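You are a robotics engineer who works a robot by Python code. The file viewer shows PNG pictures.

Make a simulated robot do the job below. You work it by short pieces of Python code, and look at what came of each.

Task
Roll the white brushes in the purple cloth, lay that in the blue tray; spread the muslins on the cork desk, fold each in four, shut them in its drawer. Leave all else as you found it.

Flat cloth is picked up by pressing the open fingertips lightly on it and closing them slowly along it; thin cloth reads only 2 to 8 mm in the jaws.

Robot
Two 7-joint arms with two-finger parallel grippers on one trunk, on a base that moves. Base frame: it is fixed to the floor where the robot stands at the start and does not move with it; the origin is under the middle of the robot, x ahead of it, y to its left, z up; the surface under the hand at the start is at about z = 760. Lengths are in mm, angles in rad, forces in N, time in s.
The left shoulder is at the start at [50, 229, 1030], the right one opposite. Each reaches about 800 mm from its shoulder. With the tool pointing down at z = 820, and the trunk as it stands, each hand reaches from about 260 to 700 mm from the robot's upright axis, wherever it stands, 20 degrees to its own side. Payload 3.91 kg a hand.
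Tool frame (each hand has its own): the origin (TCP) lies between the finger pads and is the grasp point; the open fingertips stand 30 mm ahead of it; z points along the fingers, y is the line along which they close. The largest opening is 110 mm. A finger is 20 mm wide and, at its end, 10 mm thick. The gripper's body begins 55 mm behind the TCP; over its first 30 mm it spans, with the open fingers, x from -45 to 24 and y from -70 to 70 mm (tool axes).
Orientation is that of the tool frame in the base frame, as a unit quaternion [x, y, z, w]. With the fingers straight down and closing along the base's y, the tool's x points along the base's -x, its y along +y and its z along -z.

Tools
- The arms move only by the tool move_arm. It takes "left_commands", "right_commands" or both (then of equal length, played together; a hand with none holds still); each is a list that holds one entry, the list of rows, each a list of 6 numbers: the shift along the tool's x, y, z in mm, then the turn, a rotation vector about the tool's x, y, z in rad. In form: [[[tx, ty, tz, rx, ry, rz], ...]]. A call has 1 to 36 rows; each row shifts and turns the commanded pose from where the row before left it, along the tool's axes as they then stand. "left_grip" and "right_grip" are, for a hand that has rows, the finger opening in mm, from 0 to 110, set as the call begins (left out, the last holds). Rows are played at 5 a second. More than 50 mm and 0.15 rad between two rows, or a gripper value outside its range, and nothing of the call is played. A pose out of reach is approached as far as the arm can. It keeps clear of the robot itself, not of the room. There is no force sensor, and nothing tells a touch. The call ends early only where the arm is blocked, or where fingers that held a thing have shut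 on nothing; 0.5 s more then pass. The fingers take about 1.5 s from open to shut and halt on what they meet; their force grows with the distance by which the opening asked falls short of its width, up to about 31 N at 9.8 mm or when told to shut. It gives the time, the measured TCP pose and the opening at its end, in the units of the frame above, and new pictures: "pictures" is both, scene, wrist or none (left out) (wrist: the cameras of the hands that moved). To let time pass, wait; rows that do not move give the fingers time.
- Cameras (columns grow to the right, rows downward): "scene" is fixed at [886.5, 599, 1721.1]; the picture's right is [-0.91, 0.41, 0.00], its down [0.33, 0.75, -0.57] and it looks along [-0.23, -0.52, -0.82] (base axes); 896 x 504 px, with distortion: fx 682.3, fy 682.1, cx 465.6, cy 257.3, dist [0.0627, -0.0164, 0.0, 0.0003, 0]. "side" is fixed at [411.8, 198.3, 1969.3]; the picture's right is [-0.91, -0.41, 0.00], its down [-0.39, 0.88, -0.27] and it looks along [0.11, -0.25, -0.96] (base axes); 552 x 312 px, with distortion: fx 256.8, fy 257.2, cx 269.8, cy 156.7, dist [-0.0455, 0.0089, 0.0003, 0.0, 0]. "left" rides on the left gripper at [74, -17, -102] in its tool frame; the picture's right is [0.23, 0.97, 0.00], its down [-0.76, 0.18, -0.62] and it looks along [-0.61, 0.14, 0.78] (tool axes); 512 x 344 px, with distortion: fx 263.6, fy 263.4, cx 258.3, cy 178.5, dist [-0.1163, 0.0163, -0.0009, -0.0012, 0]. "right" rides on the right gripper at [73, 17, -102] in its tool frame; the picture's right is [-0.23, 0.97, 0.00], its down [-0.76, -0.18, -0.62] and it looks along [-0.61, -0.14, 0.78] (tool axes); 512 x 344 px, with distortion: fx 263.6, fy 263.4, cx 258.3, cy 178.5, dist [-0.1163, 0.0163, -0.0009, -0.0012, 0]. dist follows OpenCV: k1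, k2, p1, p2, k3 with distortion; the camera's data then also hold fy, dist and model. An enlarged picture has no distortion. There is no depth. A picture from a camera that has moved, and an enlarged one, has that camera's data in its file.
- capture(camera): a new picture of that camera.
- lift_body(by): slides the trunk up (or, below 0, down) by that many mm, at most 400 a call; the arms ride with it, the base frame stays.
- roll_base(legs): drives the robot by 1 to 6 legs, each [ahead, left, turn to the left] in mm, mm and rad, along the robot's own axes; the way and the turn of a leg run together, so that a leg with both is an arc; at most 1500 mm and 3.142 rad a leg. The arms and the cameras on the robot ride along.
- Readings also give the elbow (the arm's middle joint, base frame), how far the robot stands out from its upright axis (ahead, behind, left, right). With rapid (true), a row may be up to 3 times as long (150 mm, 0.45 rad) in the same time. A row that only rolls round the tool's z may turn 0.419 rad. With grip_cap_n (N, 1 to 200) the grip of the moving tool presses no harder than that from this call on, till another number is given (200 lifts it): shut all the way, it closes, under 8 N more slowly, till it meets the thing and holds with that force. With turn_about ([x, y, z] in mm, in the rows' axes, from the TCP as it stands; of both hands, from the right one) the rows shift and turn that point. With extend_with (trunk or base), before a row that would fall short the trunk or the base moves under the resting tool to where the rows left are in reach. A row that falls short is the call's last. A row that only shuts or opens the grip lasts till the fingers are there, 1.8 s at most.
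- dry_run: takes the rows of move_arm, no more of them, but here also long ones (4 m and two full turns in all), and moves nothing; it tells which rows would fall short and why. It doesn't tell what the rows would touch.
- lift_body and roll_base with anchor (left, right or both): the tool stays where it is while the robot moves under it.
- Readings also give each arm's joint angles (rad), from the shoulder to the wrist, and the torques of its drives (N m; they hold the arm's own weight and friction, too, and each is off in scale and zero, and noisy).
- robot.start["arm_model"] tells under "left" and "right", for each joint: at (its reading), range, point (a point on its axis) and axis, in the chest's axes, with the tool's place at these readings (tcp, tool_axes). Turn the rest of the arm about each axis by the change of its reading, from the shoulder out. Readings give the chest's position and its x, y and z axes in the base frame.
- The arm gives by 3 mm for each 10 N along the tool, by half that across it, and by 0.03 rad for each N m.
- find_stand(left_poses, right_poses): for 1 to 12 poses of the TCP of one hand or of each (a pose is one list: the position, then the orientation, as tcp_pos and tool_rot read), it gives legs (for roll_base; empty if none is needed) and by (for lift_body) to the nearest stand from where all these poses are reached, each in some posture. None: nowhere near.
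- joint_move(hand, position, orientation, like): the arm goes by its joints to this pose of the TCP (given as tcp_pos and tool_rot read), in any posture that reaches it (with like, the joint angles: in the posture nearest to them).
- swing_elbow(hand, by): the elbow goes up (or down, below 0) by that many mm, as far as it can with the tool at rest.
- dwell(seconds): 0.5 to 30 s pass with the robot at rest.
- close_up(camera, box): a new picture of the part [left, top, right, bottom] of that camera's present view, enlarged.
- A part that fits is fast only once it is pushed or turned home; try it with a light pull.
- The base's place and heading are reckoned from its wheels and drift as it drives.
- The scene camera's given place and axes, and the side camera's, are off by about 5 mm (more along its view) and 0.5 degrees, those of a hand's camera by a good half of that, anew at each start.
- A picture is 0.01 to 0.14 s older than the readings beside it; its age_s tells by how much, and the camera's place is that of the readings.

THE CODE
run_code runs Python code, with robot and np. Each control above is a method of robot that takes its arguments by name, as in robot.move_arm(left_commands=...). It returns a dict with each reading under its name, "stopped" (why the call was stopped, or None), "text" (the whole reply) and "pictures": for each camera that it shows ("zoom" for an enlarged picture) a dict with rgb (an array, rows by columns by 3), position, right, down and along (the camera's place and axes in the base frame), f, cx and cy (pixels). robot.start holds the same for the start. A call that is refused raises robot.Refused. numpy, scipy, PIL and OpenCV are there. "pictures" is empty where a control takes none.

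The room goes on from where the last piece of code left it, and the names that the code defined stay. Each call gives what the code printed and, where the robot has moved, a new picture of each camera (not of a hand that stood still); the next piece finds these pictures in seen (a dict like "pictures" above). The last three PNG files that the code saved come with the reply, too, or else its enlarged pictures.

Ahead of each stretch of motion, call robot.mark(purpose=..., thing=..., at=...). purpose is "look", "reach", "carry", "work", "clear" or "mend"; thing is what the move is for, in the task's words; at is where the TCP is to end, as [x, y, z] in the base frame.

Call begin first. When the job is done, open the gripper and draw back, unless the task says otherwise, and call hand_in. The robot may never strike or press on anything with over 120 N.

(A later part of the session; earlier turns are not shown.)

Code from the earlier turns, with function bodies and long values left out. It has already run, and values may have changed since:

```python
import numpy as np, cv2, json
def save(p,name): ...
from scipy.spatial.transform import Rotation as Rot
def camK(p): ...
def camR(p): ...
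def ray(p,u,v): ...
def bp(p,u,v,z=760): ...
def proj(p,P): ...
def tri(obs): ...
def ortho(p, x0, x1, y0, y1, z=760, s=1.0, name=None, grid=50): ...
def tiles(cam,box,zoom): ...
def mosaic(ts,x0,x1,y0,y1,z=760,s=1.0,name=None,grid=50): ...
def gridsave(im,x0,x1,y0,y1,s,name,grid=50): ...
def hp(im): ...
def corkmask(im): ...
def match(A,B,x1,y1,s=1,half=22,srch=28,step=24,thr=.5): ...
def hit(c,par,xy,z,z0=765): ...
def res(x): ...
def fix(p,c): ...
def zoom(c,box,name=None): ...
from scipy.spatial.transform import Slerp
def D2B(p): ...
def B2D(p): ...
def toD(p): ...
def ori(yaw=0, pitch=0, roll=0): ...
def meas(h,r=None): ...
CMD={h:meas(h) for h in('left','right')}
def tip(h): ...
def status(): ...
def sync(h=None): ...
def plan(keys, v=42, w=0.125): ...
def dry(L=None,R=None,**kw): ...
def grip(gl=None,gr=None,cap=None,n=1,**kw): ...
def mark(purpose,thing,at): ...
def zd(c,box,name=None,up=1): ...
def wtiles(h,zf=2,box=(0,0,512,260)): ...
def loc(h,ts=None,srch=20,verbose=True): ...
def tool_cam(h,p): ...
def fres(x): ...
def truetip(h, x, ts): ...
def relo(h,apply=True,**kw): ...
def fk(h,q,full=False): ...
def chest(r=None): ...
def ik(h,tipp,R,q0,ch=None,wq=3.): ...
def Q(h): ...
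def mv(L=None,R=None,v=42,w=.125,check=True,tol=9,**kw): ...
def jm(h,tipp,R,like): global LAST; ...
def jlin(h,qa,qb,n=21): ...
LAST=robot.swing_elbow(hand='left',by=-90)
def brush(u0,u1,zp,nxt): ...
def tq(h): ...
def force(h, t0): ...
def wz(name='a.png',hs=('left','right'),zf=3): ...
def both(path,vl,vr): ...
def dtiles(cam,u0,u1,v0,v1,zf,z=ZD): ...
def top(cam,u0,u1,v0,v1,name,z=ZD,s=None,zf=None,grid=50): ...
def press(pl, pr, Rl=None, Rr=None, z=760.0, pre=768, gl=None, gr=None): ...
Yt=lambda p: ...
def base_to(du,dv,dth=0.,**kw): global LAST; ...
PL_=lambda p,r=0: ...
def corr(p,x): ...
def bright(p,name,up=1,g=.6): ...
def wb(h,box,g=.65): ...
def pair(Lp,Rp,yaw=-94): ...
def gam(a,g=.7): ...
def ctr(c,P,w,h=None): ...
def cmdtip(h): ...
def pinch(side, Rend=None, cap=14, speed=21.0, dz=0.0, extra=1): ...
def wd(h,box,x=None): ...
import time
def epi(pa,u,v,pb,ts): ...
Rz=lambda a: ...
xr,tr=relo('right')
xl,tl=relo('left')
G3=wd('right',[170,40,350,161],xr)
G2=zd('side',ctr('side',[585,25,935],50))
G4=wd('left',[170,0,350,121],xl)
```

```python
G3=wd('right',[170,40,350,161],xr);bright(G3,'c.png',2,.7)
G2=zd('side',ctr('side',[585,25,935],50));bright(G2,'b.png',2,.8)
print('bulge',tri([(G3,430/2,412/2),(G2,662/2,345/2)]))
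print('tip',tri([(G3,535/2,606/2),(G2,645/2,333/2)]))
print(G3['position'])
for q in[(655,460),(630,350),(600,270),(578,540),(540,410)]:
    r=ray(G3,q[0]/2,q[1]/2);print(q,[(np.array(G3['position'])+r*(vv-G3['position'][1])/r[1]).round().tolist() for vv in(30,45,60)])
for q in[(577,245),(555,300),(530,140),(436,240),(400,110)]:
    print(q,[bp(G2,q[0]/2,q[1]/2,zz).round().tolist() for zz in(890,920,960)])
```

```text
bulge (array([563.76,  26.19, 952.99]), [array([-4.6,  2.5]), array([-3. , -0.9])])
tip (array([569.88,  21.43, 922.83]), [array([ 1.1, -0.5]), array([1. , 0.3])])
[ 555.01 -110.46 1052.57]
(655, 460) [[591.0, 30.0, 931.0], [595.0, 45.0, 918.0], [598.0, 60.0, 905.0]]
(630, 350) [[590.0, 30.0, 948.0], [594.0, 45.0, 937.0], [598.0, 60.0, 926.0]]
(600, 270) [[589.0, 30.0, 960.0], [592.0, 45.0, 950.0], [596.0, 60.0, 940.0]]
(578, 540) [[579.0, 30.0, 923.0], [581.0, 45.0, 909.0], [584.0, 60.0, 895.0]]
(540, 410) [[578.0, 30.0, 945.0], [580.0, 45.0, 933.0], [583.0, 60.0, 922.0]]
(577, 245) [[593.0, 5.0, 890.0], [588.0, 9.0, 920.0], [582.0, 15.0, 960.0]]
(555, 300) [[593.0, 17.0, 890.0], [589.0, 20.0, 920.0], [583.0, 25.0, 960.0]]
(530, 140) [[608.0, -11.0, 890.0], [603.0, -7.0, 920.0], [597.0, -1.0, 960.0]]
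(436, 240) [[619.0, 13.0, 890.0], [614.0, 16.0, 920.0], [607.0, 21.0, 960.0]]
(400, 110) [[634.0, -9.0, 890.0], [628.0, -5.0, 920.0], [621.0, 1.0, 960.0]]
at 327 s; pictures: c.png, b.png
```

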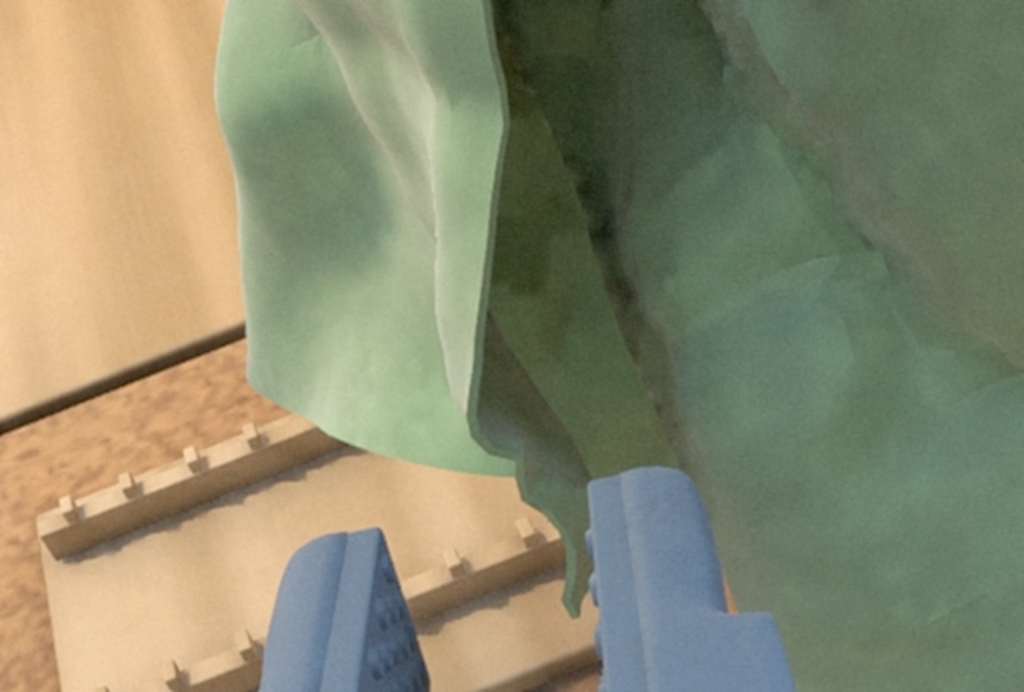

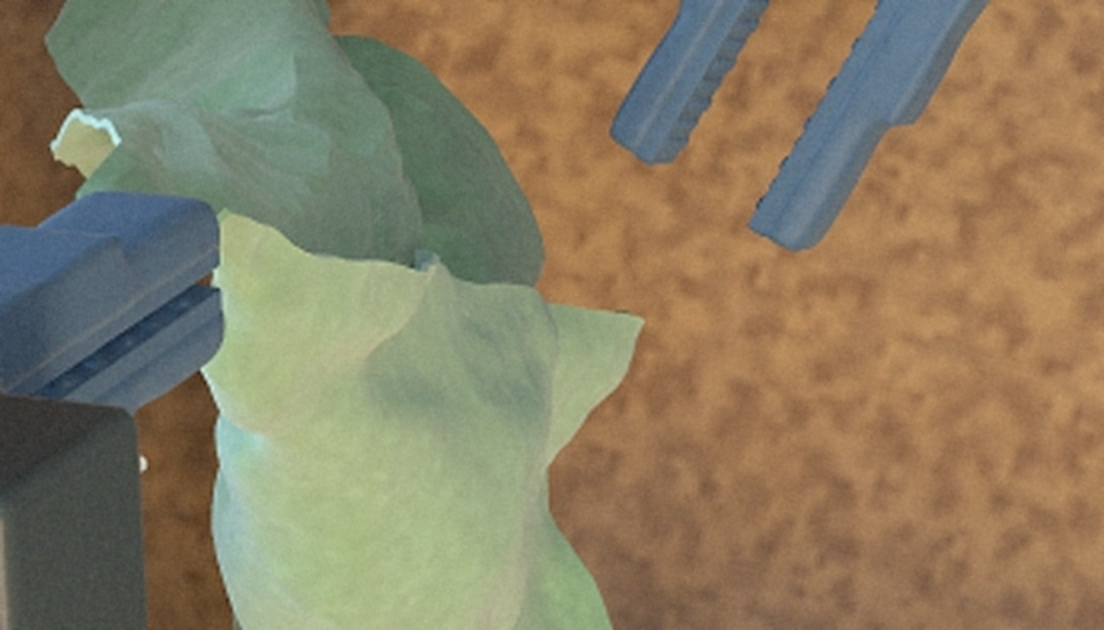

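```python
mark('mend','green muslin',[571,38,939])
Rg=Rz(-20)*ori(-90,0,80)
mv(R=[([563.5,17,942],Rg,3),([571,38,939],Rg,5)],cap=14)
time.sleep(1.5)
G3=wd('right',[170,70,350,191],xr);bright(G3,'c.png',2,.7)
G2=zd('side',ctr('side',[585,25,935],50));bright(G2,'b.png',2,.8)
```

```text
right 8 rows tip [571.68  38.2  939.28] err [0.73 0.17 0.24] w 19.5
at 329 s; pictures: scene, right, side, c.png, b.png
```

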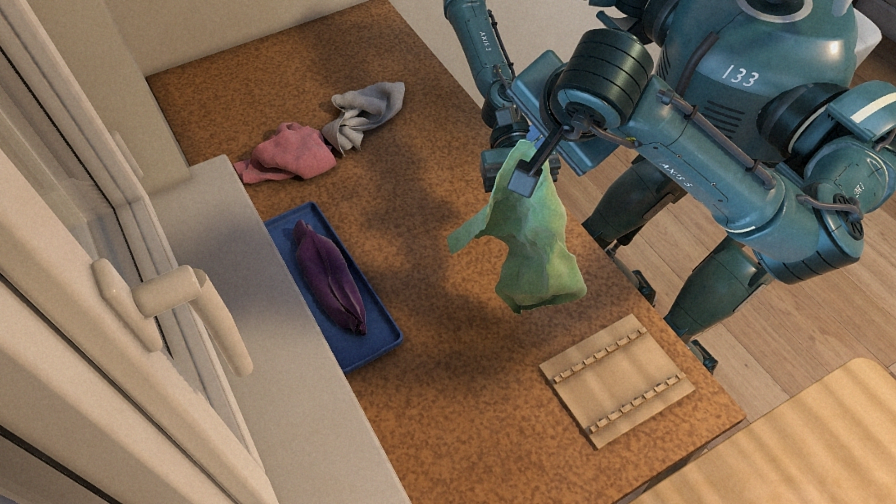

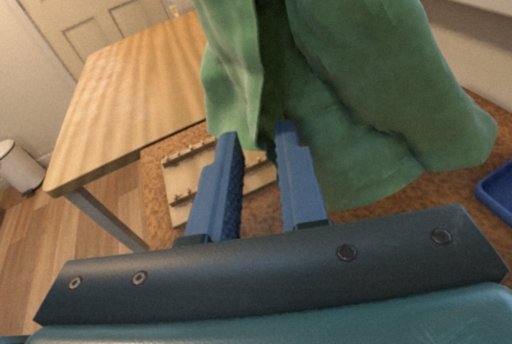

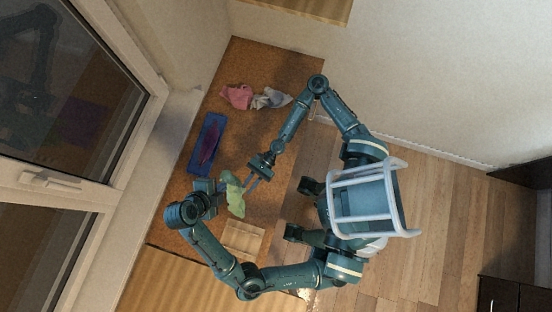

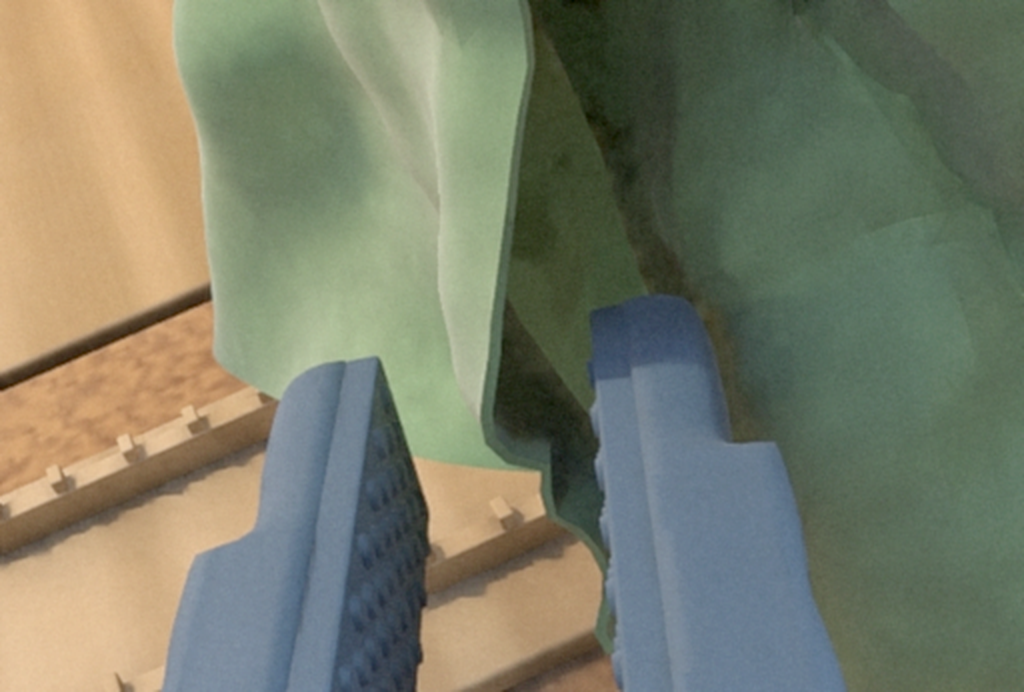

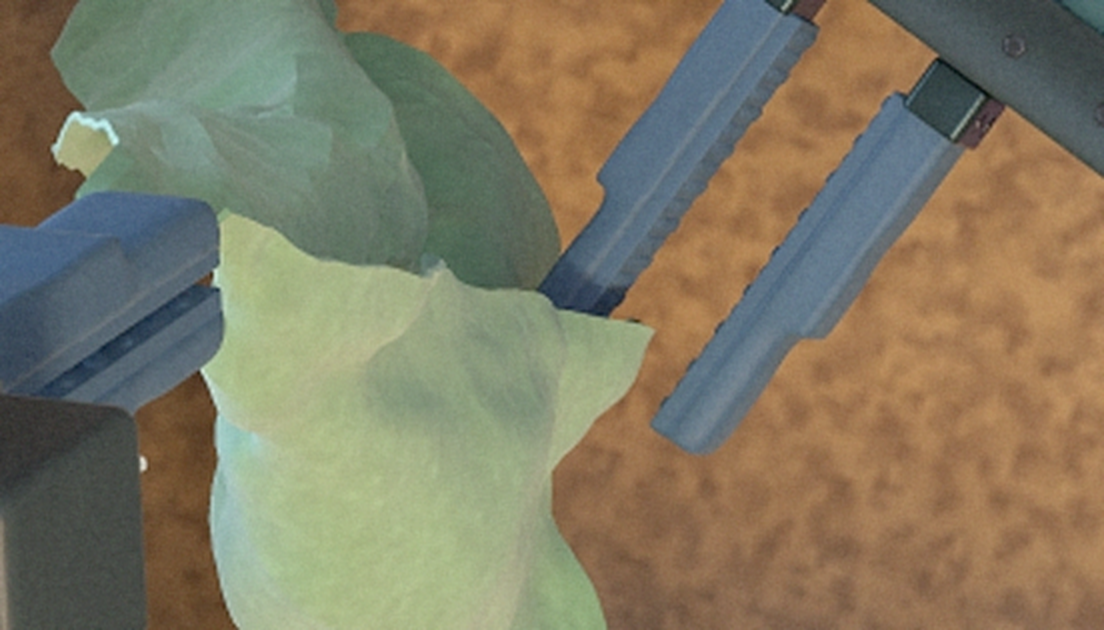

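```python
mv(R=[([574,39,937],Rg,2),([578.5,37.5,936],Rg,4)],gr=0,cap=14)
G3=wd('right',[170,70,350,191],xr);bright(G3,'c.png',2,.7)
G2=zd('side',ctr('side',[585,25,935],50));bright(G2,'b.png',2,.8)
print(status())
```

```text
right 6 rows tip [579.19  37.13 935.61] err [ 0.66 -0.38 -0.46] w 2.0
left tip [ 606.08   62.16 1164.95] meas-cmd [-0.15  0.63 -0.23] rot err mrad [ 1.53 -2.44  0.93] w 1.7 elb [ 450.  303. 1155.]
   q [1.99, 0.39, -1.15, 0.96, 2.16, -1.95, -1.92] tq [14.27, -0.76, 4.53, 0.08, 0.39, 0.37, -0.04]
right tip [579.19  37.13 935.61] meas-cmd [ 0.66 -0.38 -0.46] rot err mrad [ 1.72 -2.   -0.65] w 2.0 elb [ 414. -451. 1028.]
   q [1.59, 0.74, -1.79, 2.06, -0.23, -0.09, -1.41] tq [14.16, 1.62, 9.93, 1.63, -0.08, -0.21, -0.26]
t 330.5 stopped None chest [ 129.46  -20.99 1027.1 ]
None
at 331 s; pictures: scene, right, side, c.png, b.png
```

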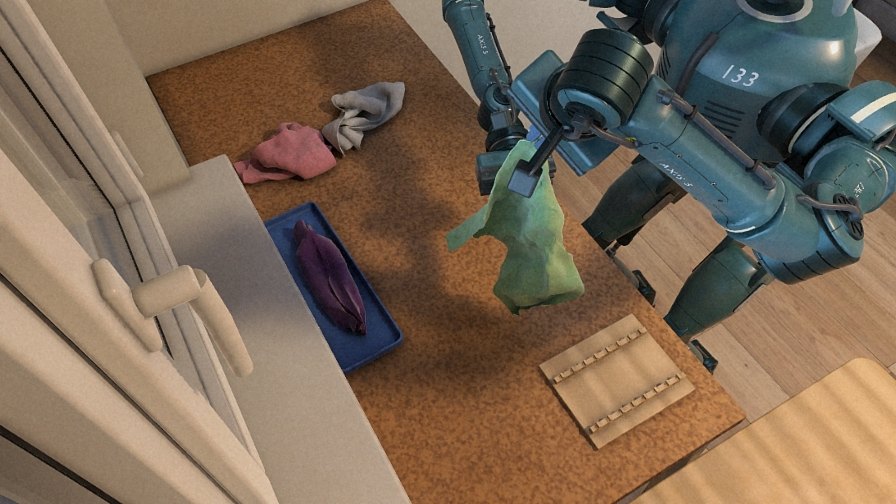

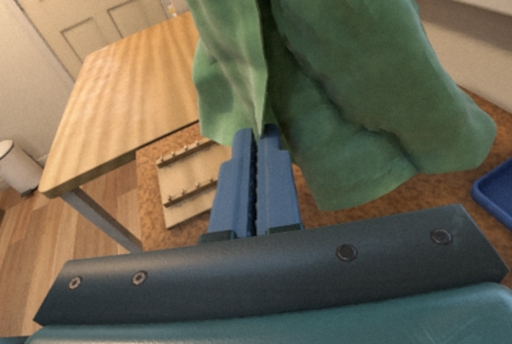

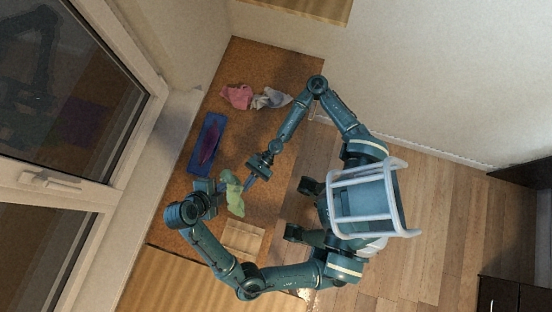

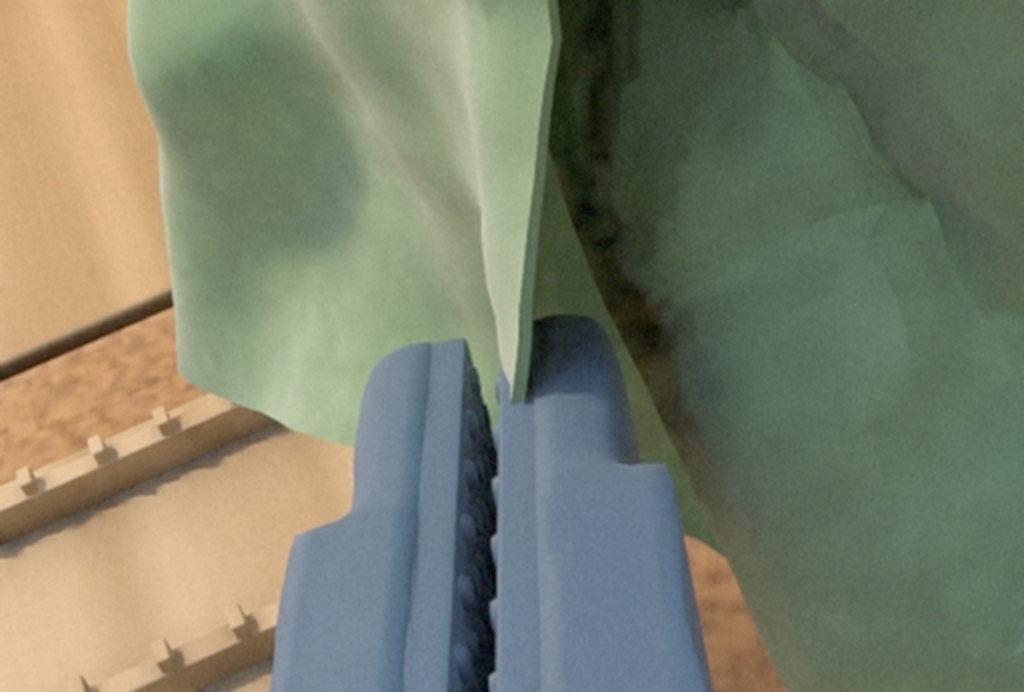

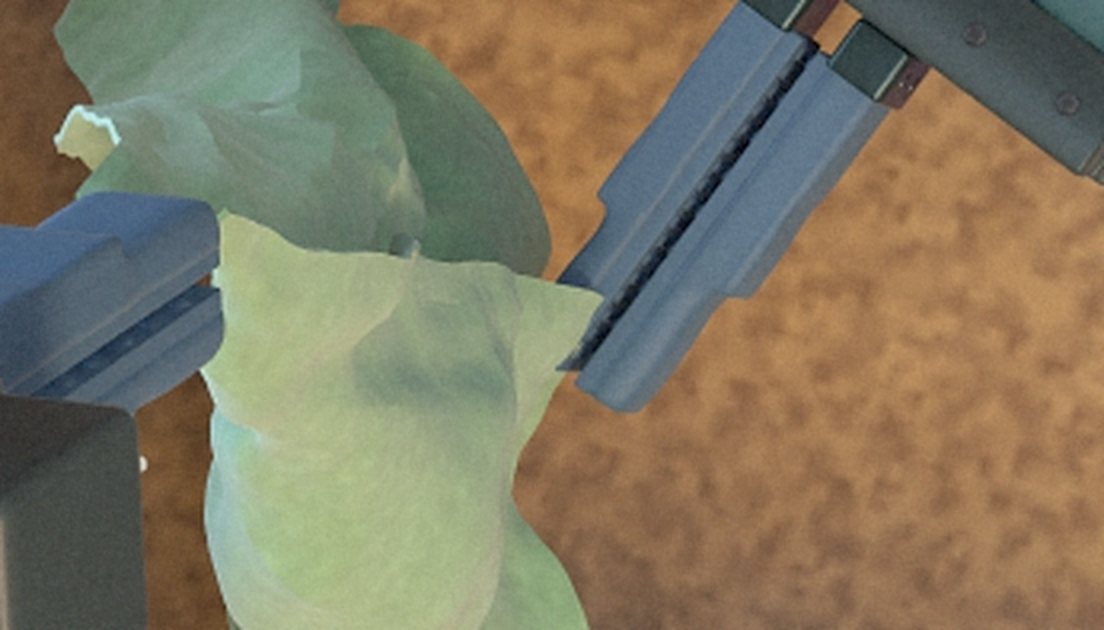

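```python
def level(Cm,D,Rl1,Rr1,n=5,rows=3,lift=0.):
    # swing the two held corners from where they are to level, D apart, about a moving middle
    pl,pr=cmdtip('left'),cmdtip('right');m0=(pl+pr)/2;d0=pl-pr;L0=np.linalg.norm(d0);a=d0/L0;b=np.array([0,1.,0])
    ax=np.cross(a,b);ang=np.arctan2(np.linalg.norm(ax),a@b);ax/=np.linalg.norm(ax)
    sl=Slerp([0,1],Rot.concatenate([CMD['left'][1],Rl1]));sr=Slerp([0,1],Rot.concatenate([CMD['right'][1],Rr1]))
    KL=[];KR=[]
    for i in range(1,n+1):
        s=i/n;m=m0+(np.array(Cm)-m0)*s+[0,0,lift*np.sin(np.pi*s)];L=L0+(D-L0)*s-12*np.sin(np.pi*s)
        d=Rot.from_rotvec(ax*ang*s).apply(a)*L/2
        KL.append((m+d,sl(s),rows));KR.append((m-d,sr(s),rows))
    return KL,KR
KL,KR=level([655,0,1075],228,ori(-90,30,-15),ori(-90,30,15),lift=22)
dry(KL,KR)
mark('work','green muslin',[655,114,1075])
mv(L=KL,R=KR,cap=14)
time.sleep(2.5)
G1=zd('scene',ctr('scene',[655,0,950],420));bright(G1,'a.png',1,.8)
G2=zd('side',ctr('side',[655,0,950],140));bright(G2,'b.png',2,.8)
wz('c.png',zf=1.3)
```

```text
15 rows: every row is in reach
left 15 rows tip [ 655.05  113.98 1074.82] err [-0.01 -0.01 -0.22] w 1.7
right 15 rows tip [ 655.41 -114.18 1075.1 ] err [ 0.36 -0.22  0.05] w 2.0
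at 336 s; pictures: scene, right, left, side, a.png, b.png, c.png
```

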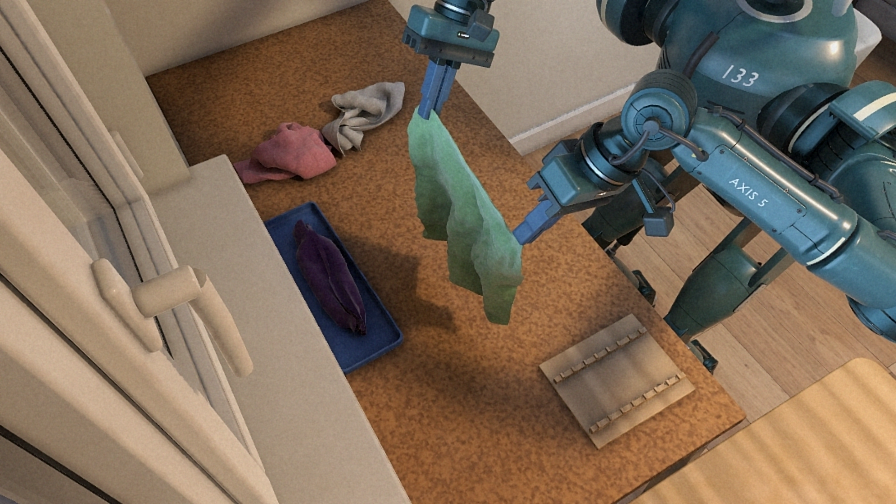

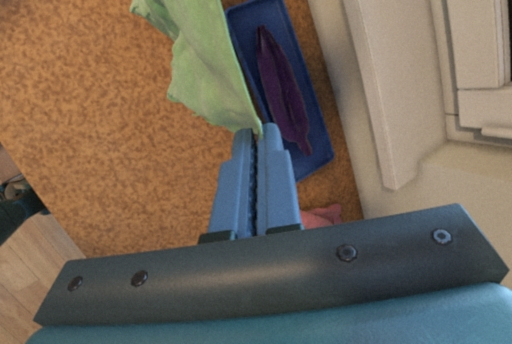

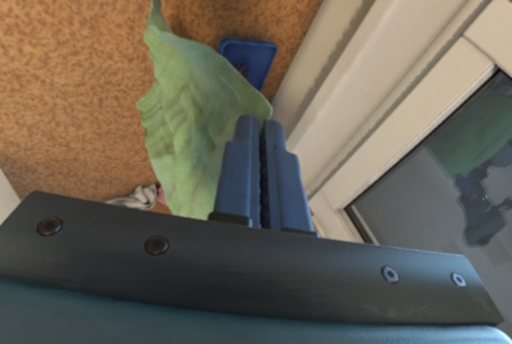

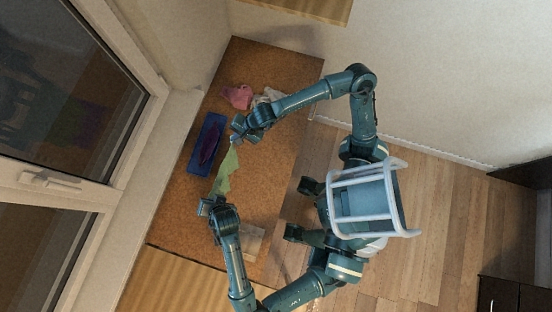

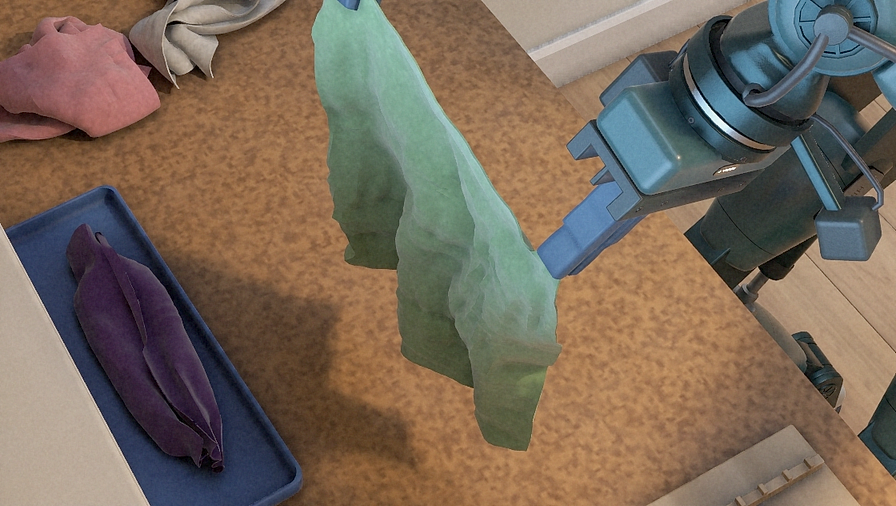

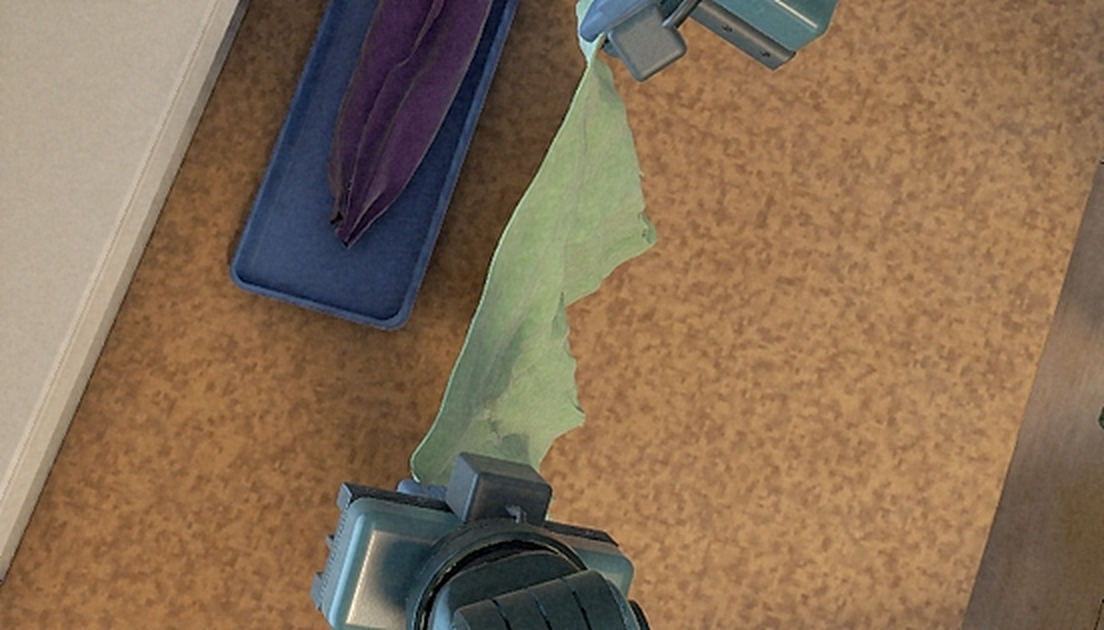

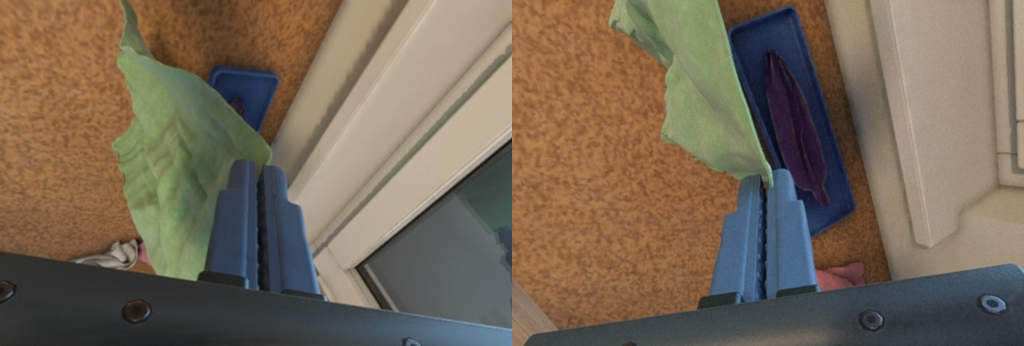

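```python
xl,tl=relo('left');xr,tr=relo('right')
G1=zd('scene',ctr('scene',[655,0,950],420));G2=zd('side',ctr('side',[655,0,950],140))
print('BR',tri([(G1,345,262),(G2,655/2,240/2)]))
print('mid',tri([(G1,403,352),(G2,583/2,425/2)]))
G4=wd('left',[60,0,330,181],xl);bright(G4,'a.png',2,.8)
print(bp(G1,527,450,820),bp(G1,527,450,800))
def laypath(vl,vr,P):
    return dict(L=[([p[0],vl,p[1]],ori(-90,p[2],-p[3]))+tuple(p[4:]) for p in P],R=[([p[0],vr,p[1]],ori(-90,p[2],p[3]))+tuple(p[4:]) for p in P])
P=[(740,1050,35,12,3),(725,1010,35,12,2),(655,930,30,10,4),(575,845,25,8,4),(505,790,22,5,4),(462,770,20,3,4)]
dry(**laypath(112,-123,P))
```

```text
left n 799 cam shift [ 4.94 -2.42  3.01] rot mrad [ 2.28  0.01 17.43] med 0.08 tip shift [ 6.64 -0.79  2.79]
left true tip [ 658.9   114.76 1076.22] off [2.4  4.77 3.88] was [-1.45  3.98  2.47] rot [ 3.7  -1.82 16.01]
right n 437 cam shift [-0.51  2.48 -0.81] rot mrad [-2.67  8.38 -0.59] med 0.1 tip shift [-1.7   2.08 -1.14]
right true tip [ 656.89 -119.04 1071.1 ] off [-2.28 -0.18 -0.44] was [-3.75  4.68  3.55] rot [-3.18  8.56 -0.66]
BR (array([663.68, -97.03, 818.65]), [array([30.1, 11.3]), array([ -9. , -18.4])])
mid (array([667.63,  15.84, 843.47]), [array([43.1, 14.5]), array([-12.3, -25.6])])
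[646.4   91.18 820.  ] [639.72  82.3  800.  ]
21 rows: every row is in reach
at 336 s; pictures: scene, side, a.png
```

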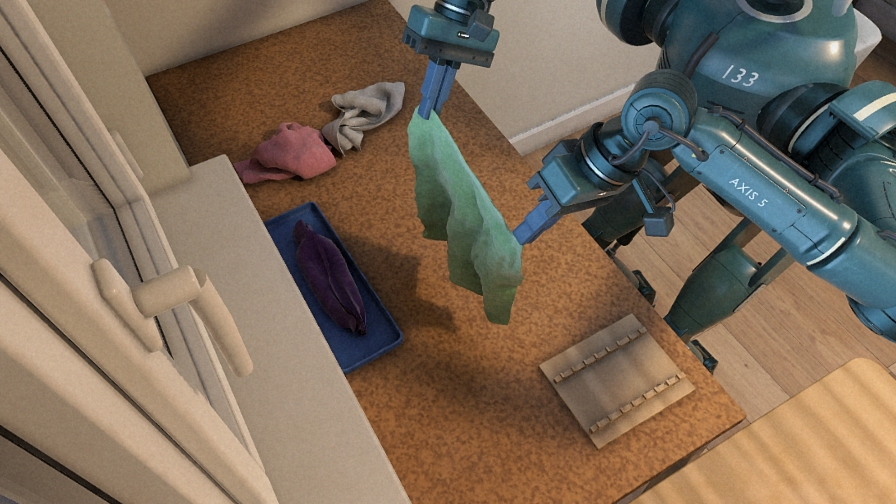

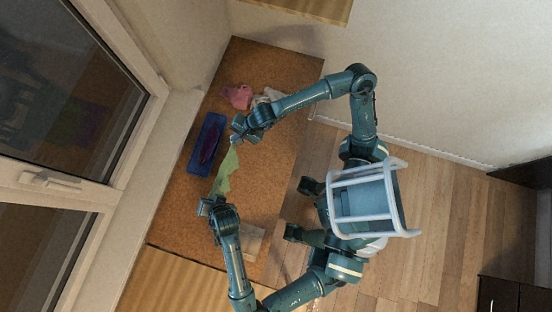

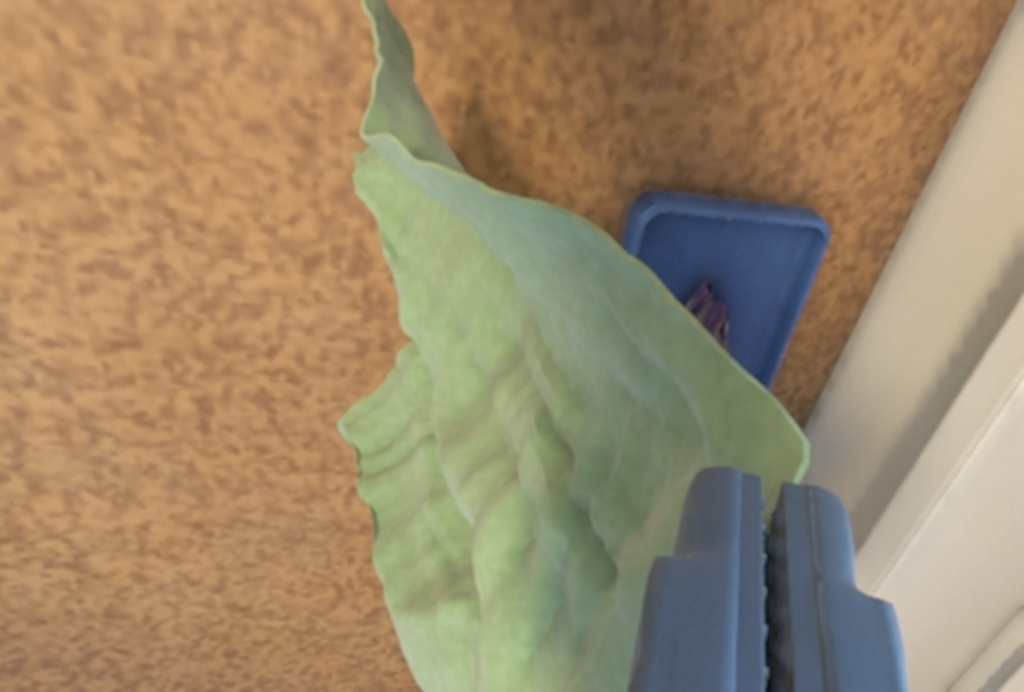

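```python
P=[(742,1052,35,14,4),(732,1015,35,13,2),(660,935,32,11,3),(575,850,27,9,3),(500,792,22,6,3),(452,769,20,4,3)]
K=laypath(122,-116,P);dry(**K)
mark('work','green muslin',[452,122,769])
mv(**K,cap=14)
time.sleep(1)
top('side',400,800,-220,220,'a.png');top('scene',400,800,-220,220,'b.png');wz('c.png',zf=1.3)
print(status())
```

```text
18 rows: left hand would fall short: row 17, 18 (row 17: joint 4 at its end (1 is at the shoulder); short by 9.0 mm and 0.0 rad; the last pose is in reach with the trunk moved by 50.0 mm; with extend_with the robot looks for a place from which the rows are in reach)
left hand would fall short: row 17, 18 (row 17: joint 4 at its end (1 is at the shoulder); short by 9.0 mm and 0.0 rad; the last pose is in reach with the trunk moved by 50.0 mm; with extend_with the robot looks for a place from which the rows are in reach)
Traceback (most recent call last):
  File "code135", line 4, in <module>
    mv(**K,cap=14)
    ~~^^^^^^^^^^^^
  File "code16", line 10, in mv
    print(r['text']);raise RuntimeError('dry run')
                     ^^^^^^^^^^^^^^^^^^^^^^^^^^^^^
RuntimeError: dry run
at 336 s; pictures: scene, side
```

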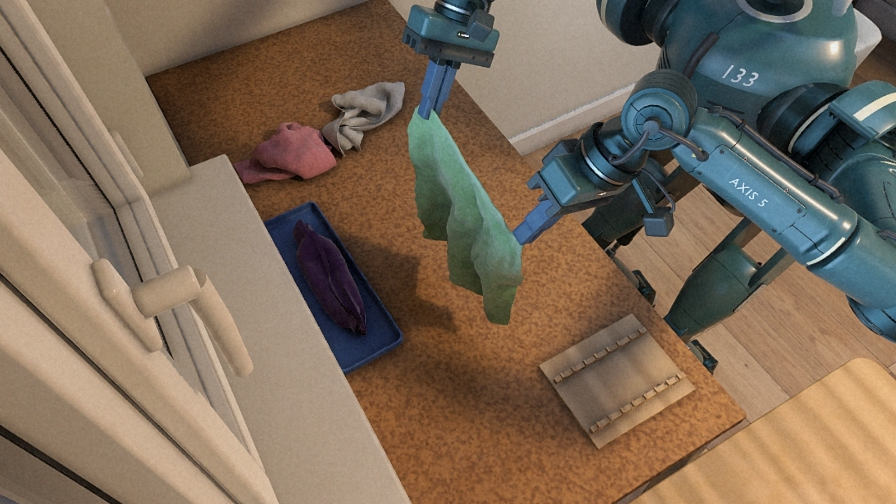

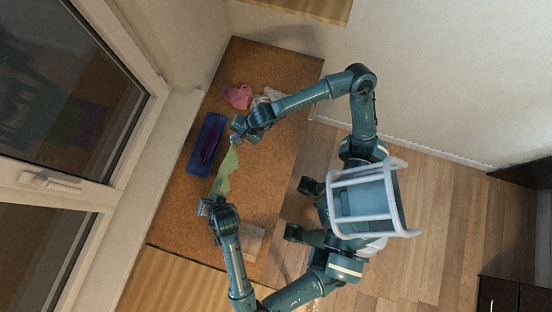

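```python
def trunk(by,**kw):
    global LAST
    LAST=robot.lift_body(by=by,**kw);sync();print('chest',LAST['chest position'],LAST['stopped'])
mark('work','green muslin',[455,122,769])
trunk(80)
P=[(742,1056,35,14,5),(734,1015,35,13,2),(662,935,30,11,3),(577,850,24,9,3),(502,792,18,6,3),(455,768,15,3,3)]
K=laypath(122,-116,P);dry(**K)
mv(**K,cap=14)
time.sleep(1)
top('side',400,800,-220,220,'a.png');top('scene',400,800,-220,220,'b.png');wz('c.png',zf=1.3)
print(status())
```

```text
chest [131.4, -6.1, 1106.9] None
19 rows: every row is in reach
left 19 rows tip [455.99 121.3  770.59] err [ 0.79 -0.74  2.54] w 1.7
right 19 rows tip [ 455.98 -118.36  769.66] err [ 0.83 -2.31  1.62] w 2.0
left tip [455.99 121.3  770.59] meas-cmd [ 0.79 -0.74  2.54] rot err mrad [ 1.31 -6.87  0.03] w 1.7 elb [ 406.  418. 1057.]
   q [1.38, 0.82, -1.94, 2.4, 0.82, -1.32, 0.17] tq [7.72, 0.53, 3.11, 2.19, 0.5, -0.41, 0.01]
right tip [ 455.98 -118.36  769.66] meas-cmd [ 0.83 -2.31  1.62] rot err mrad [-2.13 -5.26  1.5 ] w 2.0 elb [ 457. -376. 1143.]
   q [1.74, 0.45, -2.25, 2.31, -2.19, 1.08, 0.46] tq [12.44, 1.83, 6.04, 2.79, 0.29, 0.39, -0.34]
t 342.5 stopped None chest [ 129.65  -21.01 1107.  ]
None
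at 343 s; pictures: scene, right, left, side, a.png, b.png, c.png
```

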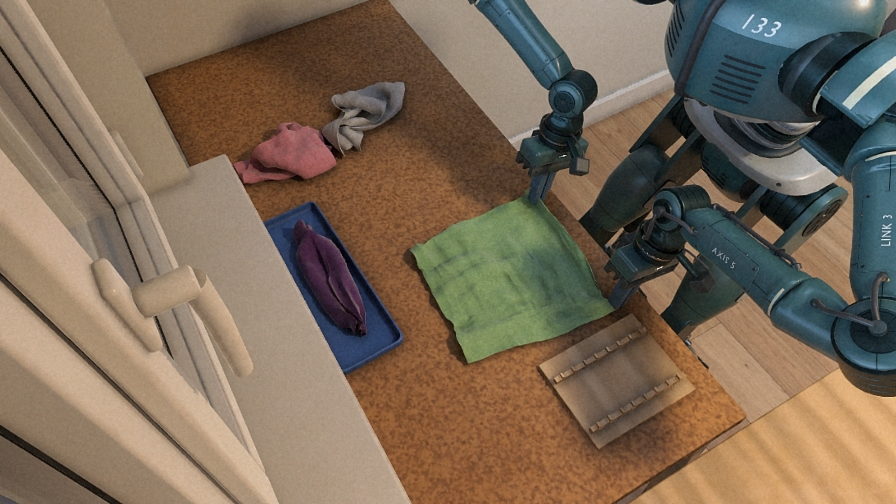

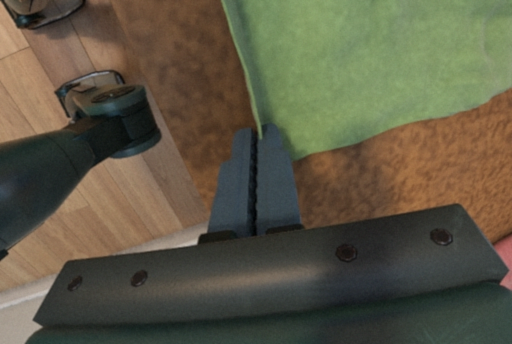

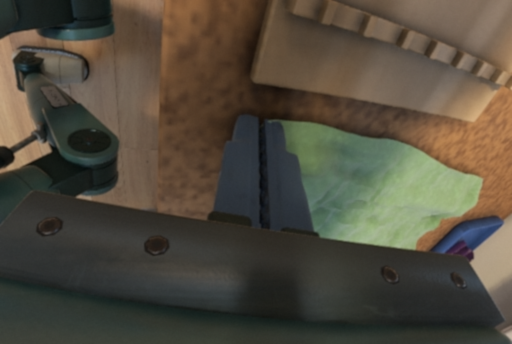

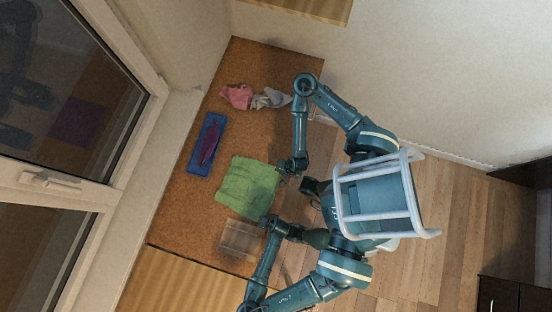

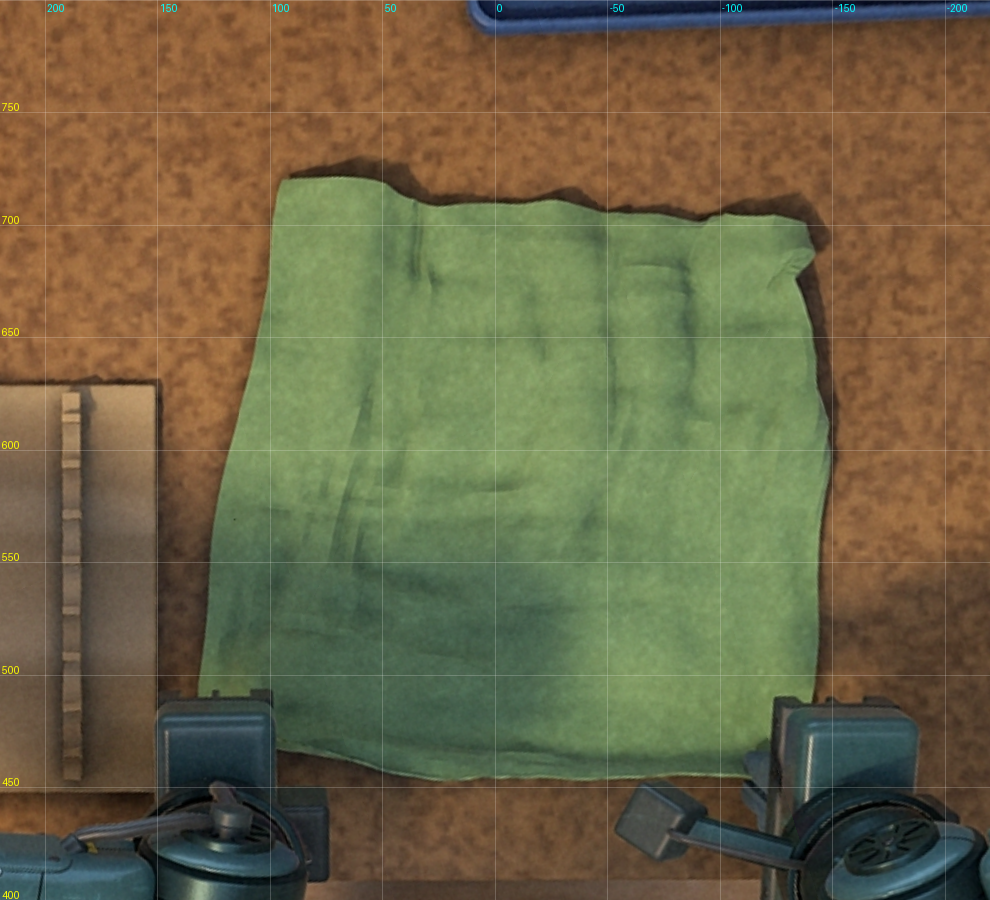

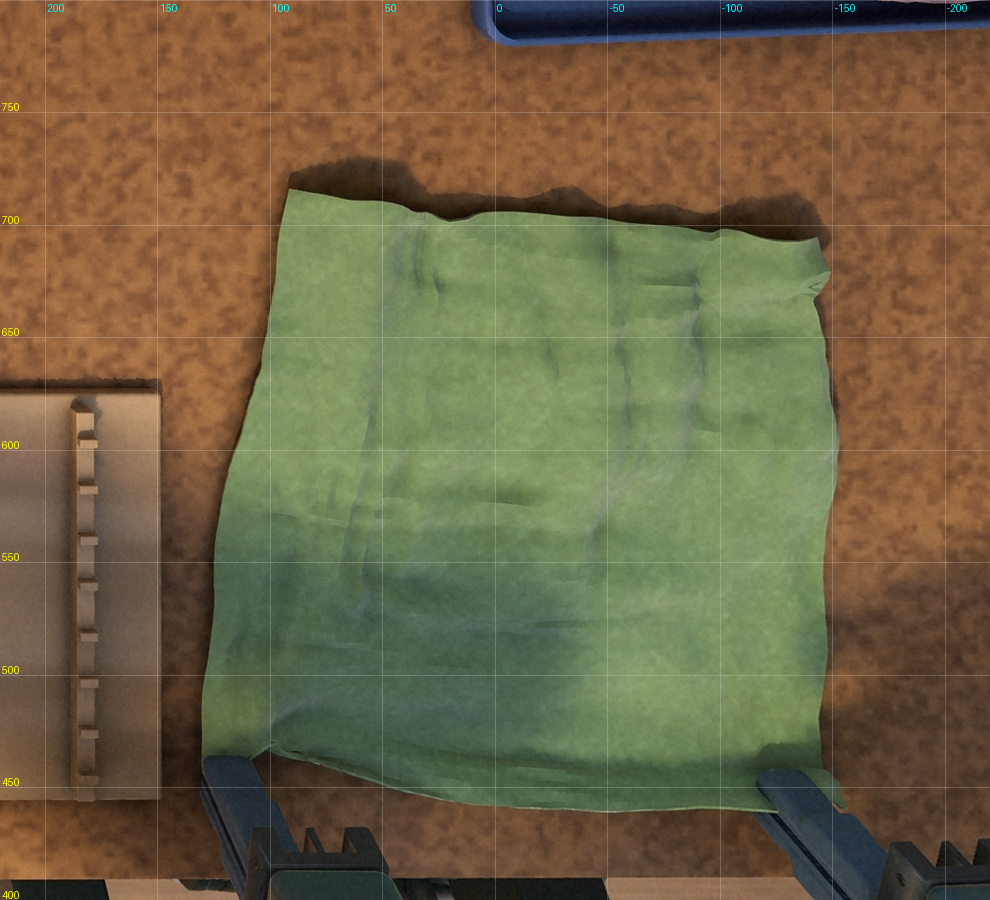

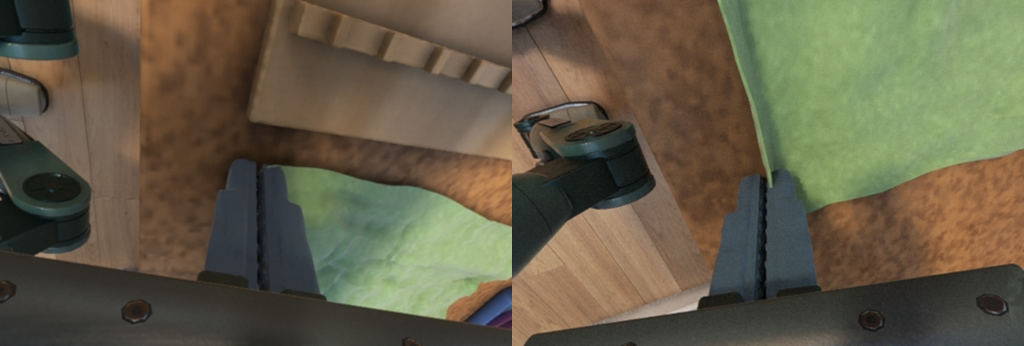

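```python
xl,tl=relo('left');xr,tr=relo('right')
mark('clear','green muslin',[425,122,800])
mv(L=[([444,122,768],ori(-90,3,0),2),([421,124,767.5],ori(-90,0,0),3),([424,122,800],ori(-90,0,0),2)],
   R=[([444,-122,768],ori(-90,3,0),2),([421,-126,767.5],ori(-90,0,0),3),([424,-126,800],ori(-90,0,0),2)],gl=26,gr=26)
top('side',400,800,-220,220,'a.png');top('scene',400,800,-220,220,'b.png')
```

```text
left n 70 cam shift [ 6.92 -3.23 -2.34] rot mrad [ 20.94 -12.47  16.64] med 0.11 tip shift [ 9.7   0.17 -3.3 ]
left true tip [459.8  121.91 766.68] off [ 6.21  5.37 -0.03] was [2.4  4.77 3.88] rot [ 21.86 -13.96  14.56]
right n 152 cam shift [-1.84  0.75  0.24] rot mrad [-0.18  5.58  1.01] med 0.1 tip shift [-2.54  0.75  0.15]
right true tip [ 455.5  -119.51  771.51] off [-2.76 -1.33  1.41] was [-2.28 -0.18 -0.44] rot [-0.71  5.73  1.03]
left 7 rows tip [424.14 122.15 801.37] err [0.   0.03 1.37] w 25.7
right 7 rows tip [ 424.08 -128.44  801.41] err [ 0.   -2.35  1.41] w 26.1
at 344 s; pictures: scene, right, left, side, a.png, b.png
```

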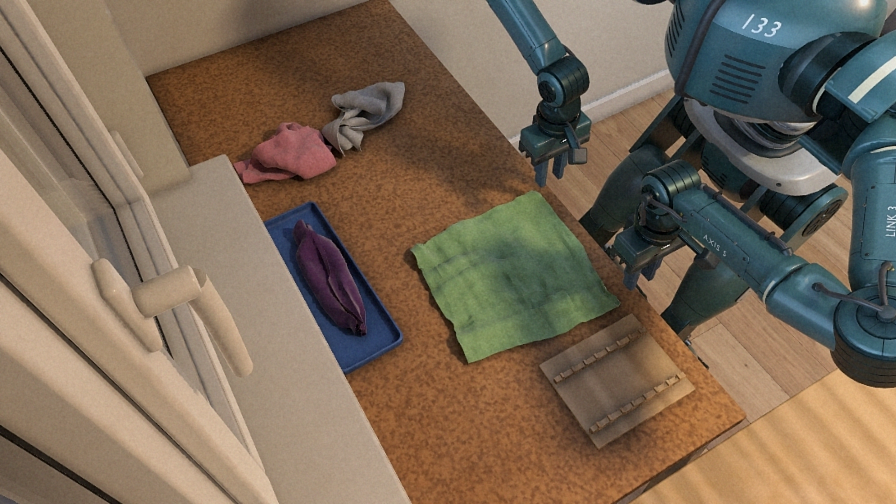

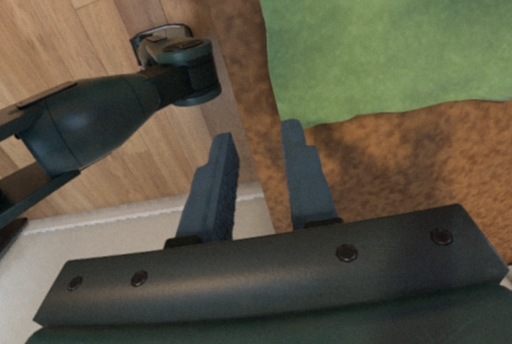

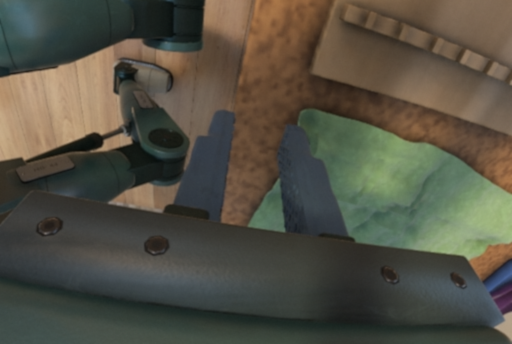

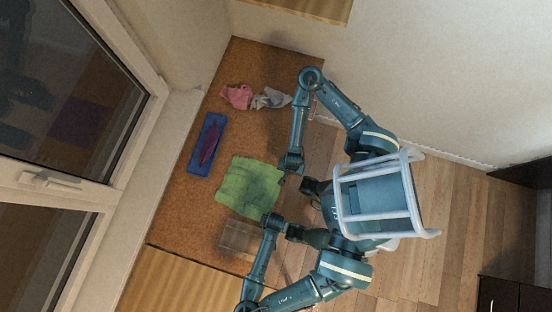

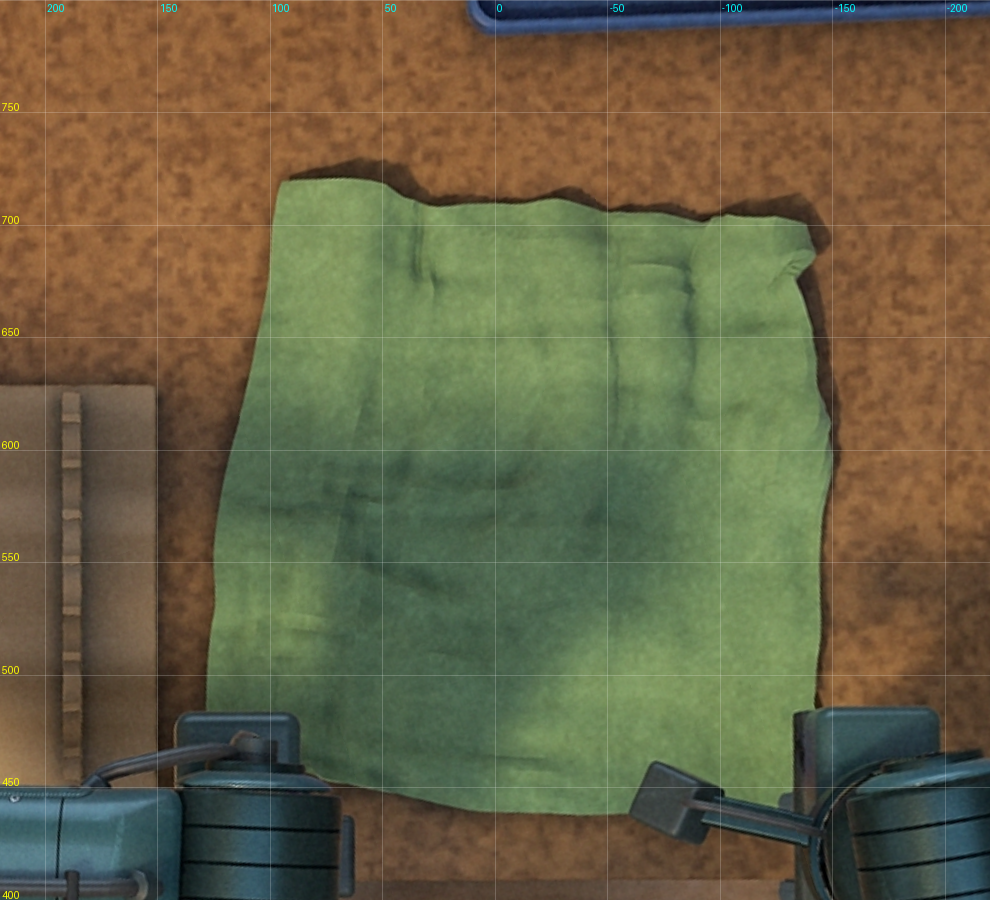

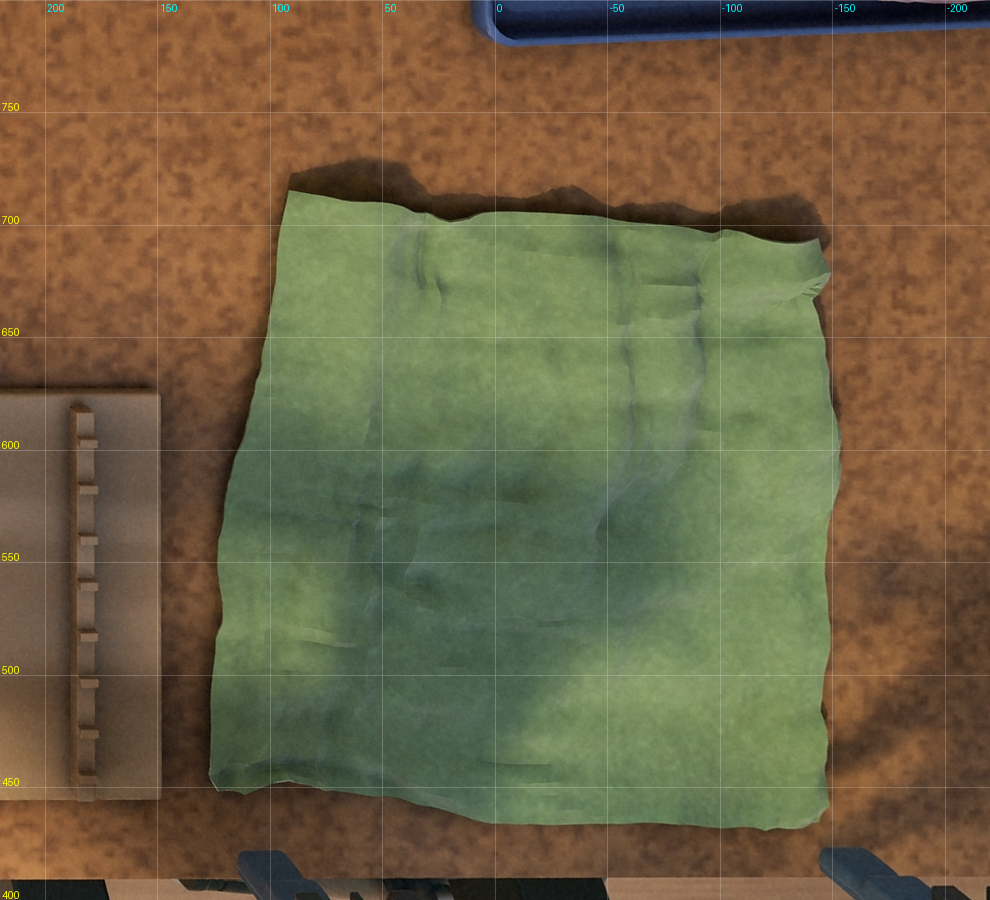

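```python
H1=zd('scene',ctr('scene',[615,-470,780],140));bright(H1,'a.png',1,.8)
H2=zd('side',ctr('side',[615,-470,780],60));bright(H2,'b.png',2,.8)
H3=zd('side',[215,0,375,90]);bright(H3,'c.png',2,.8)
```

```text
at 344 s; pictures: a.png, b.png, c.png
```

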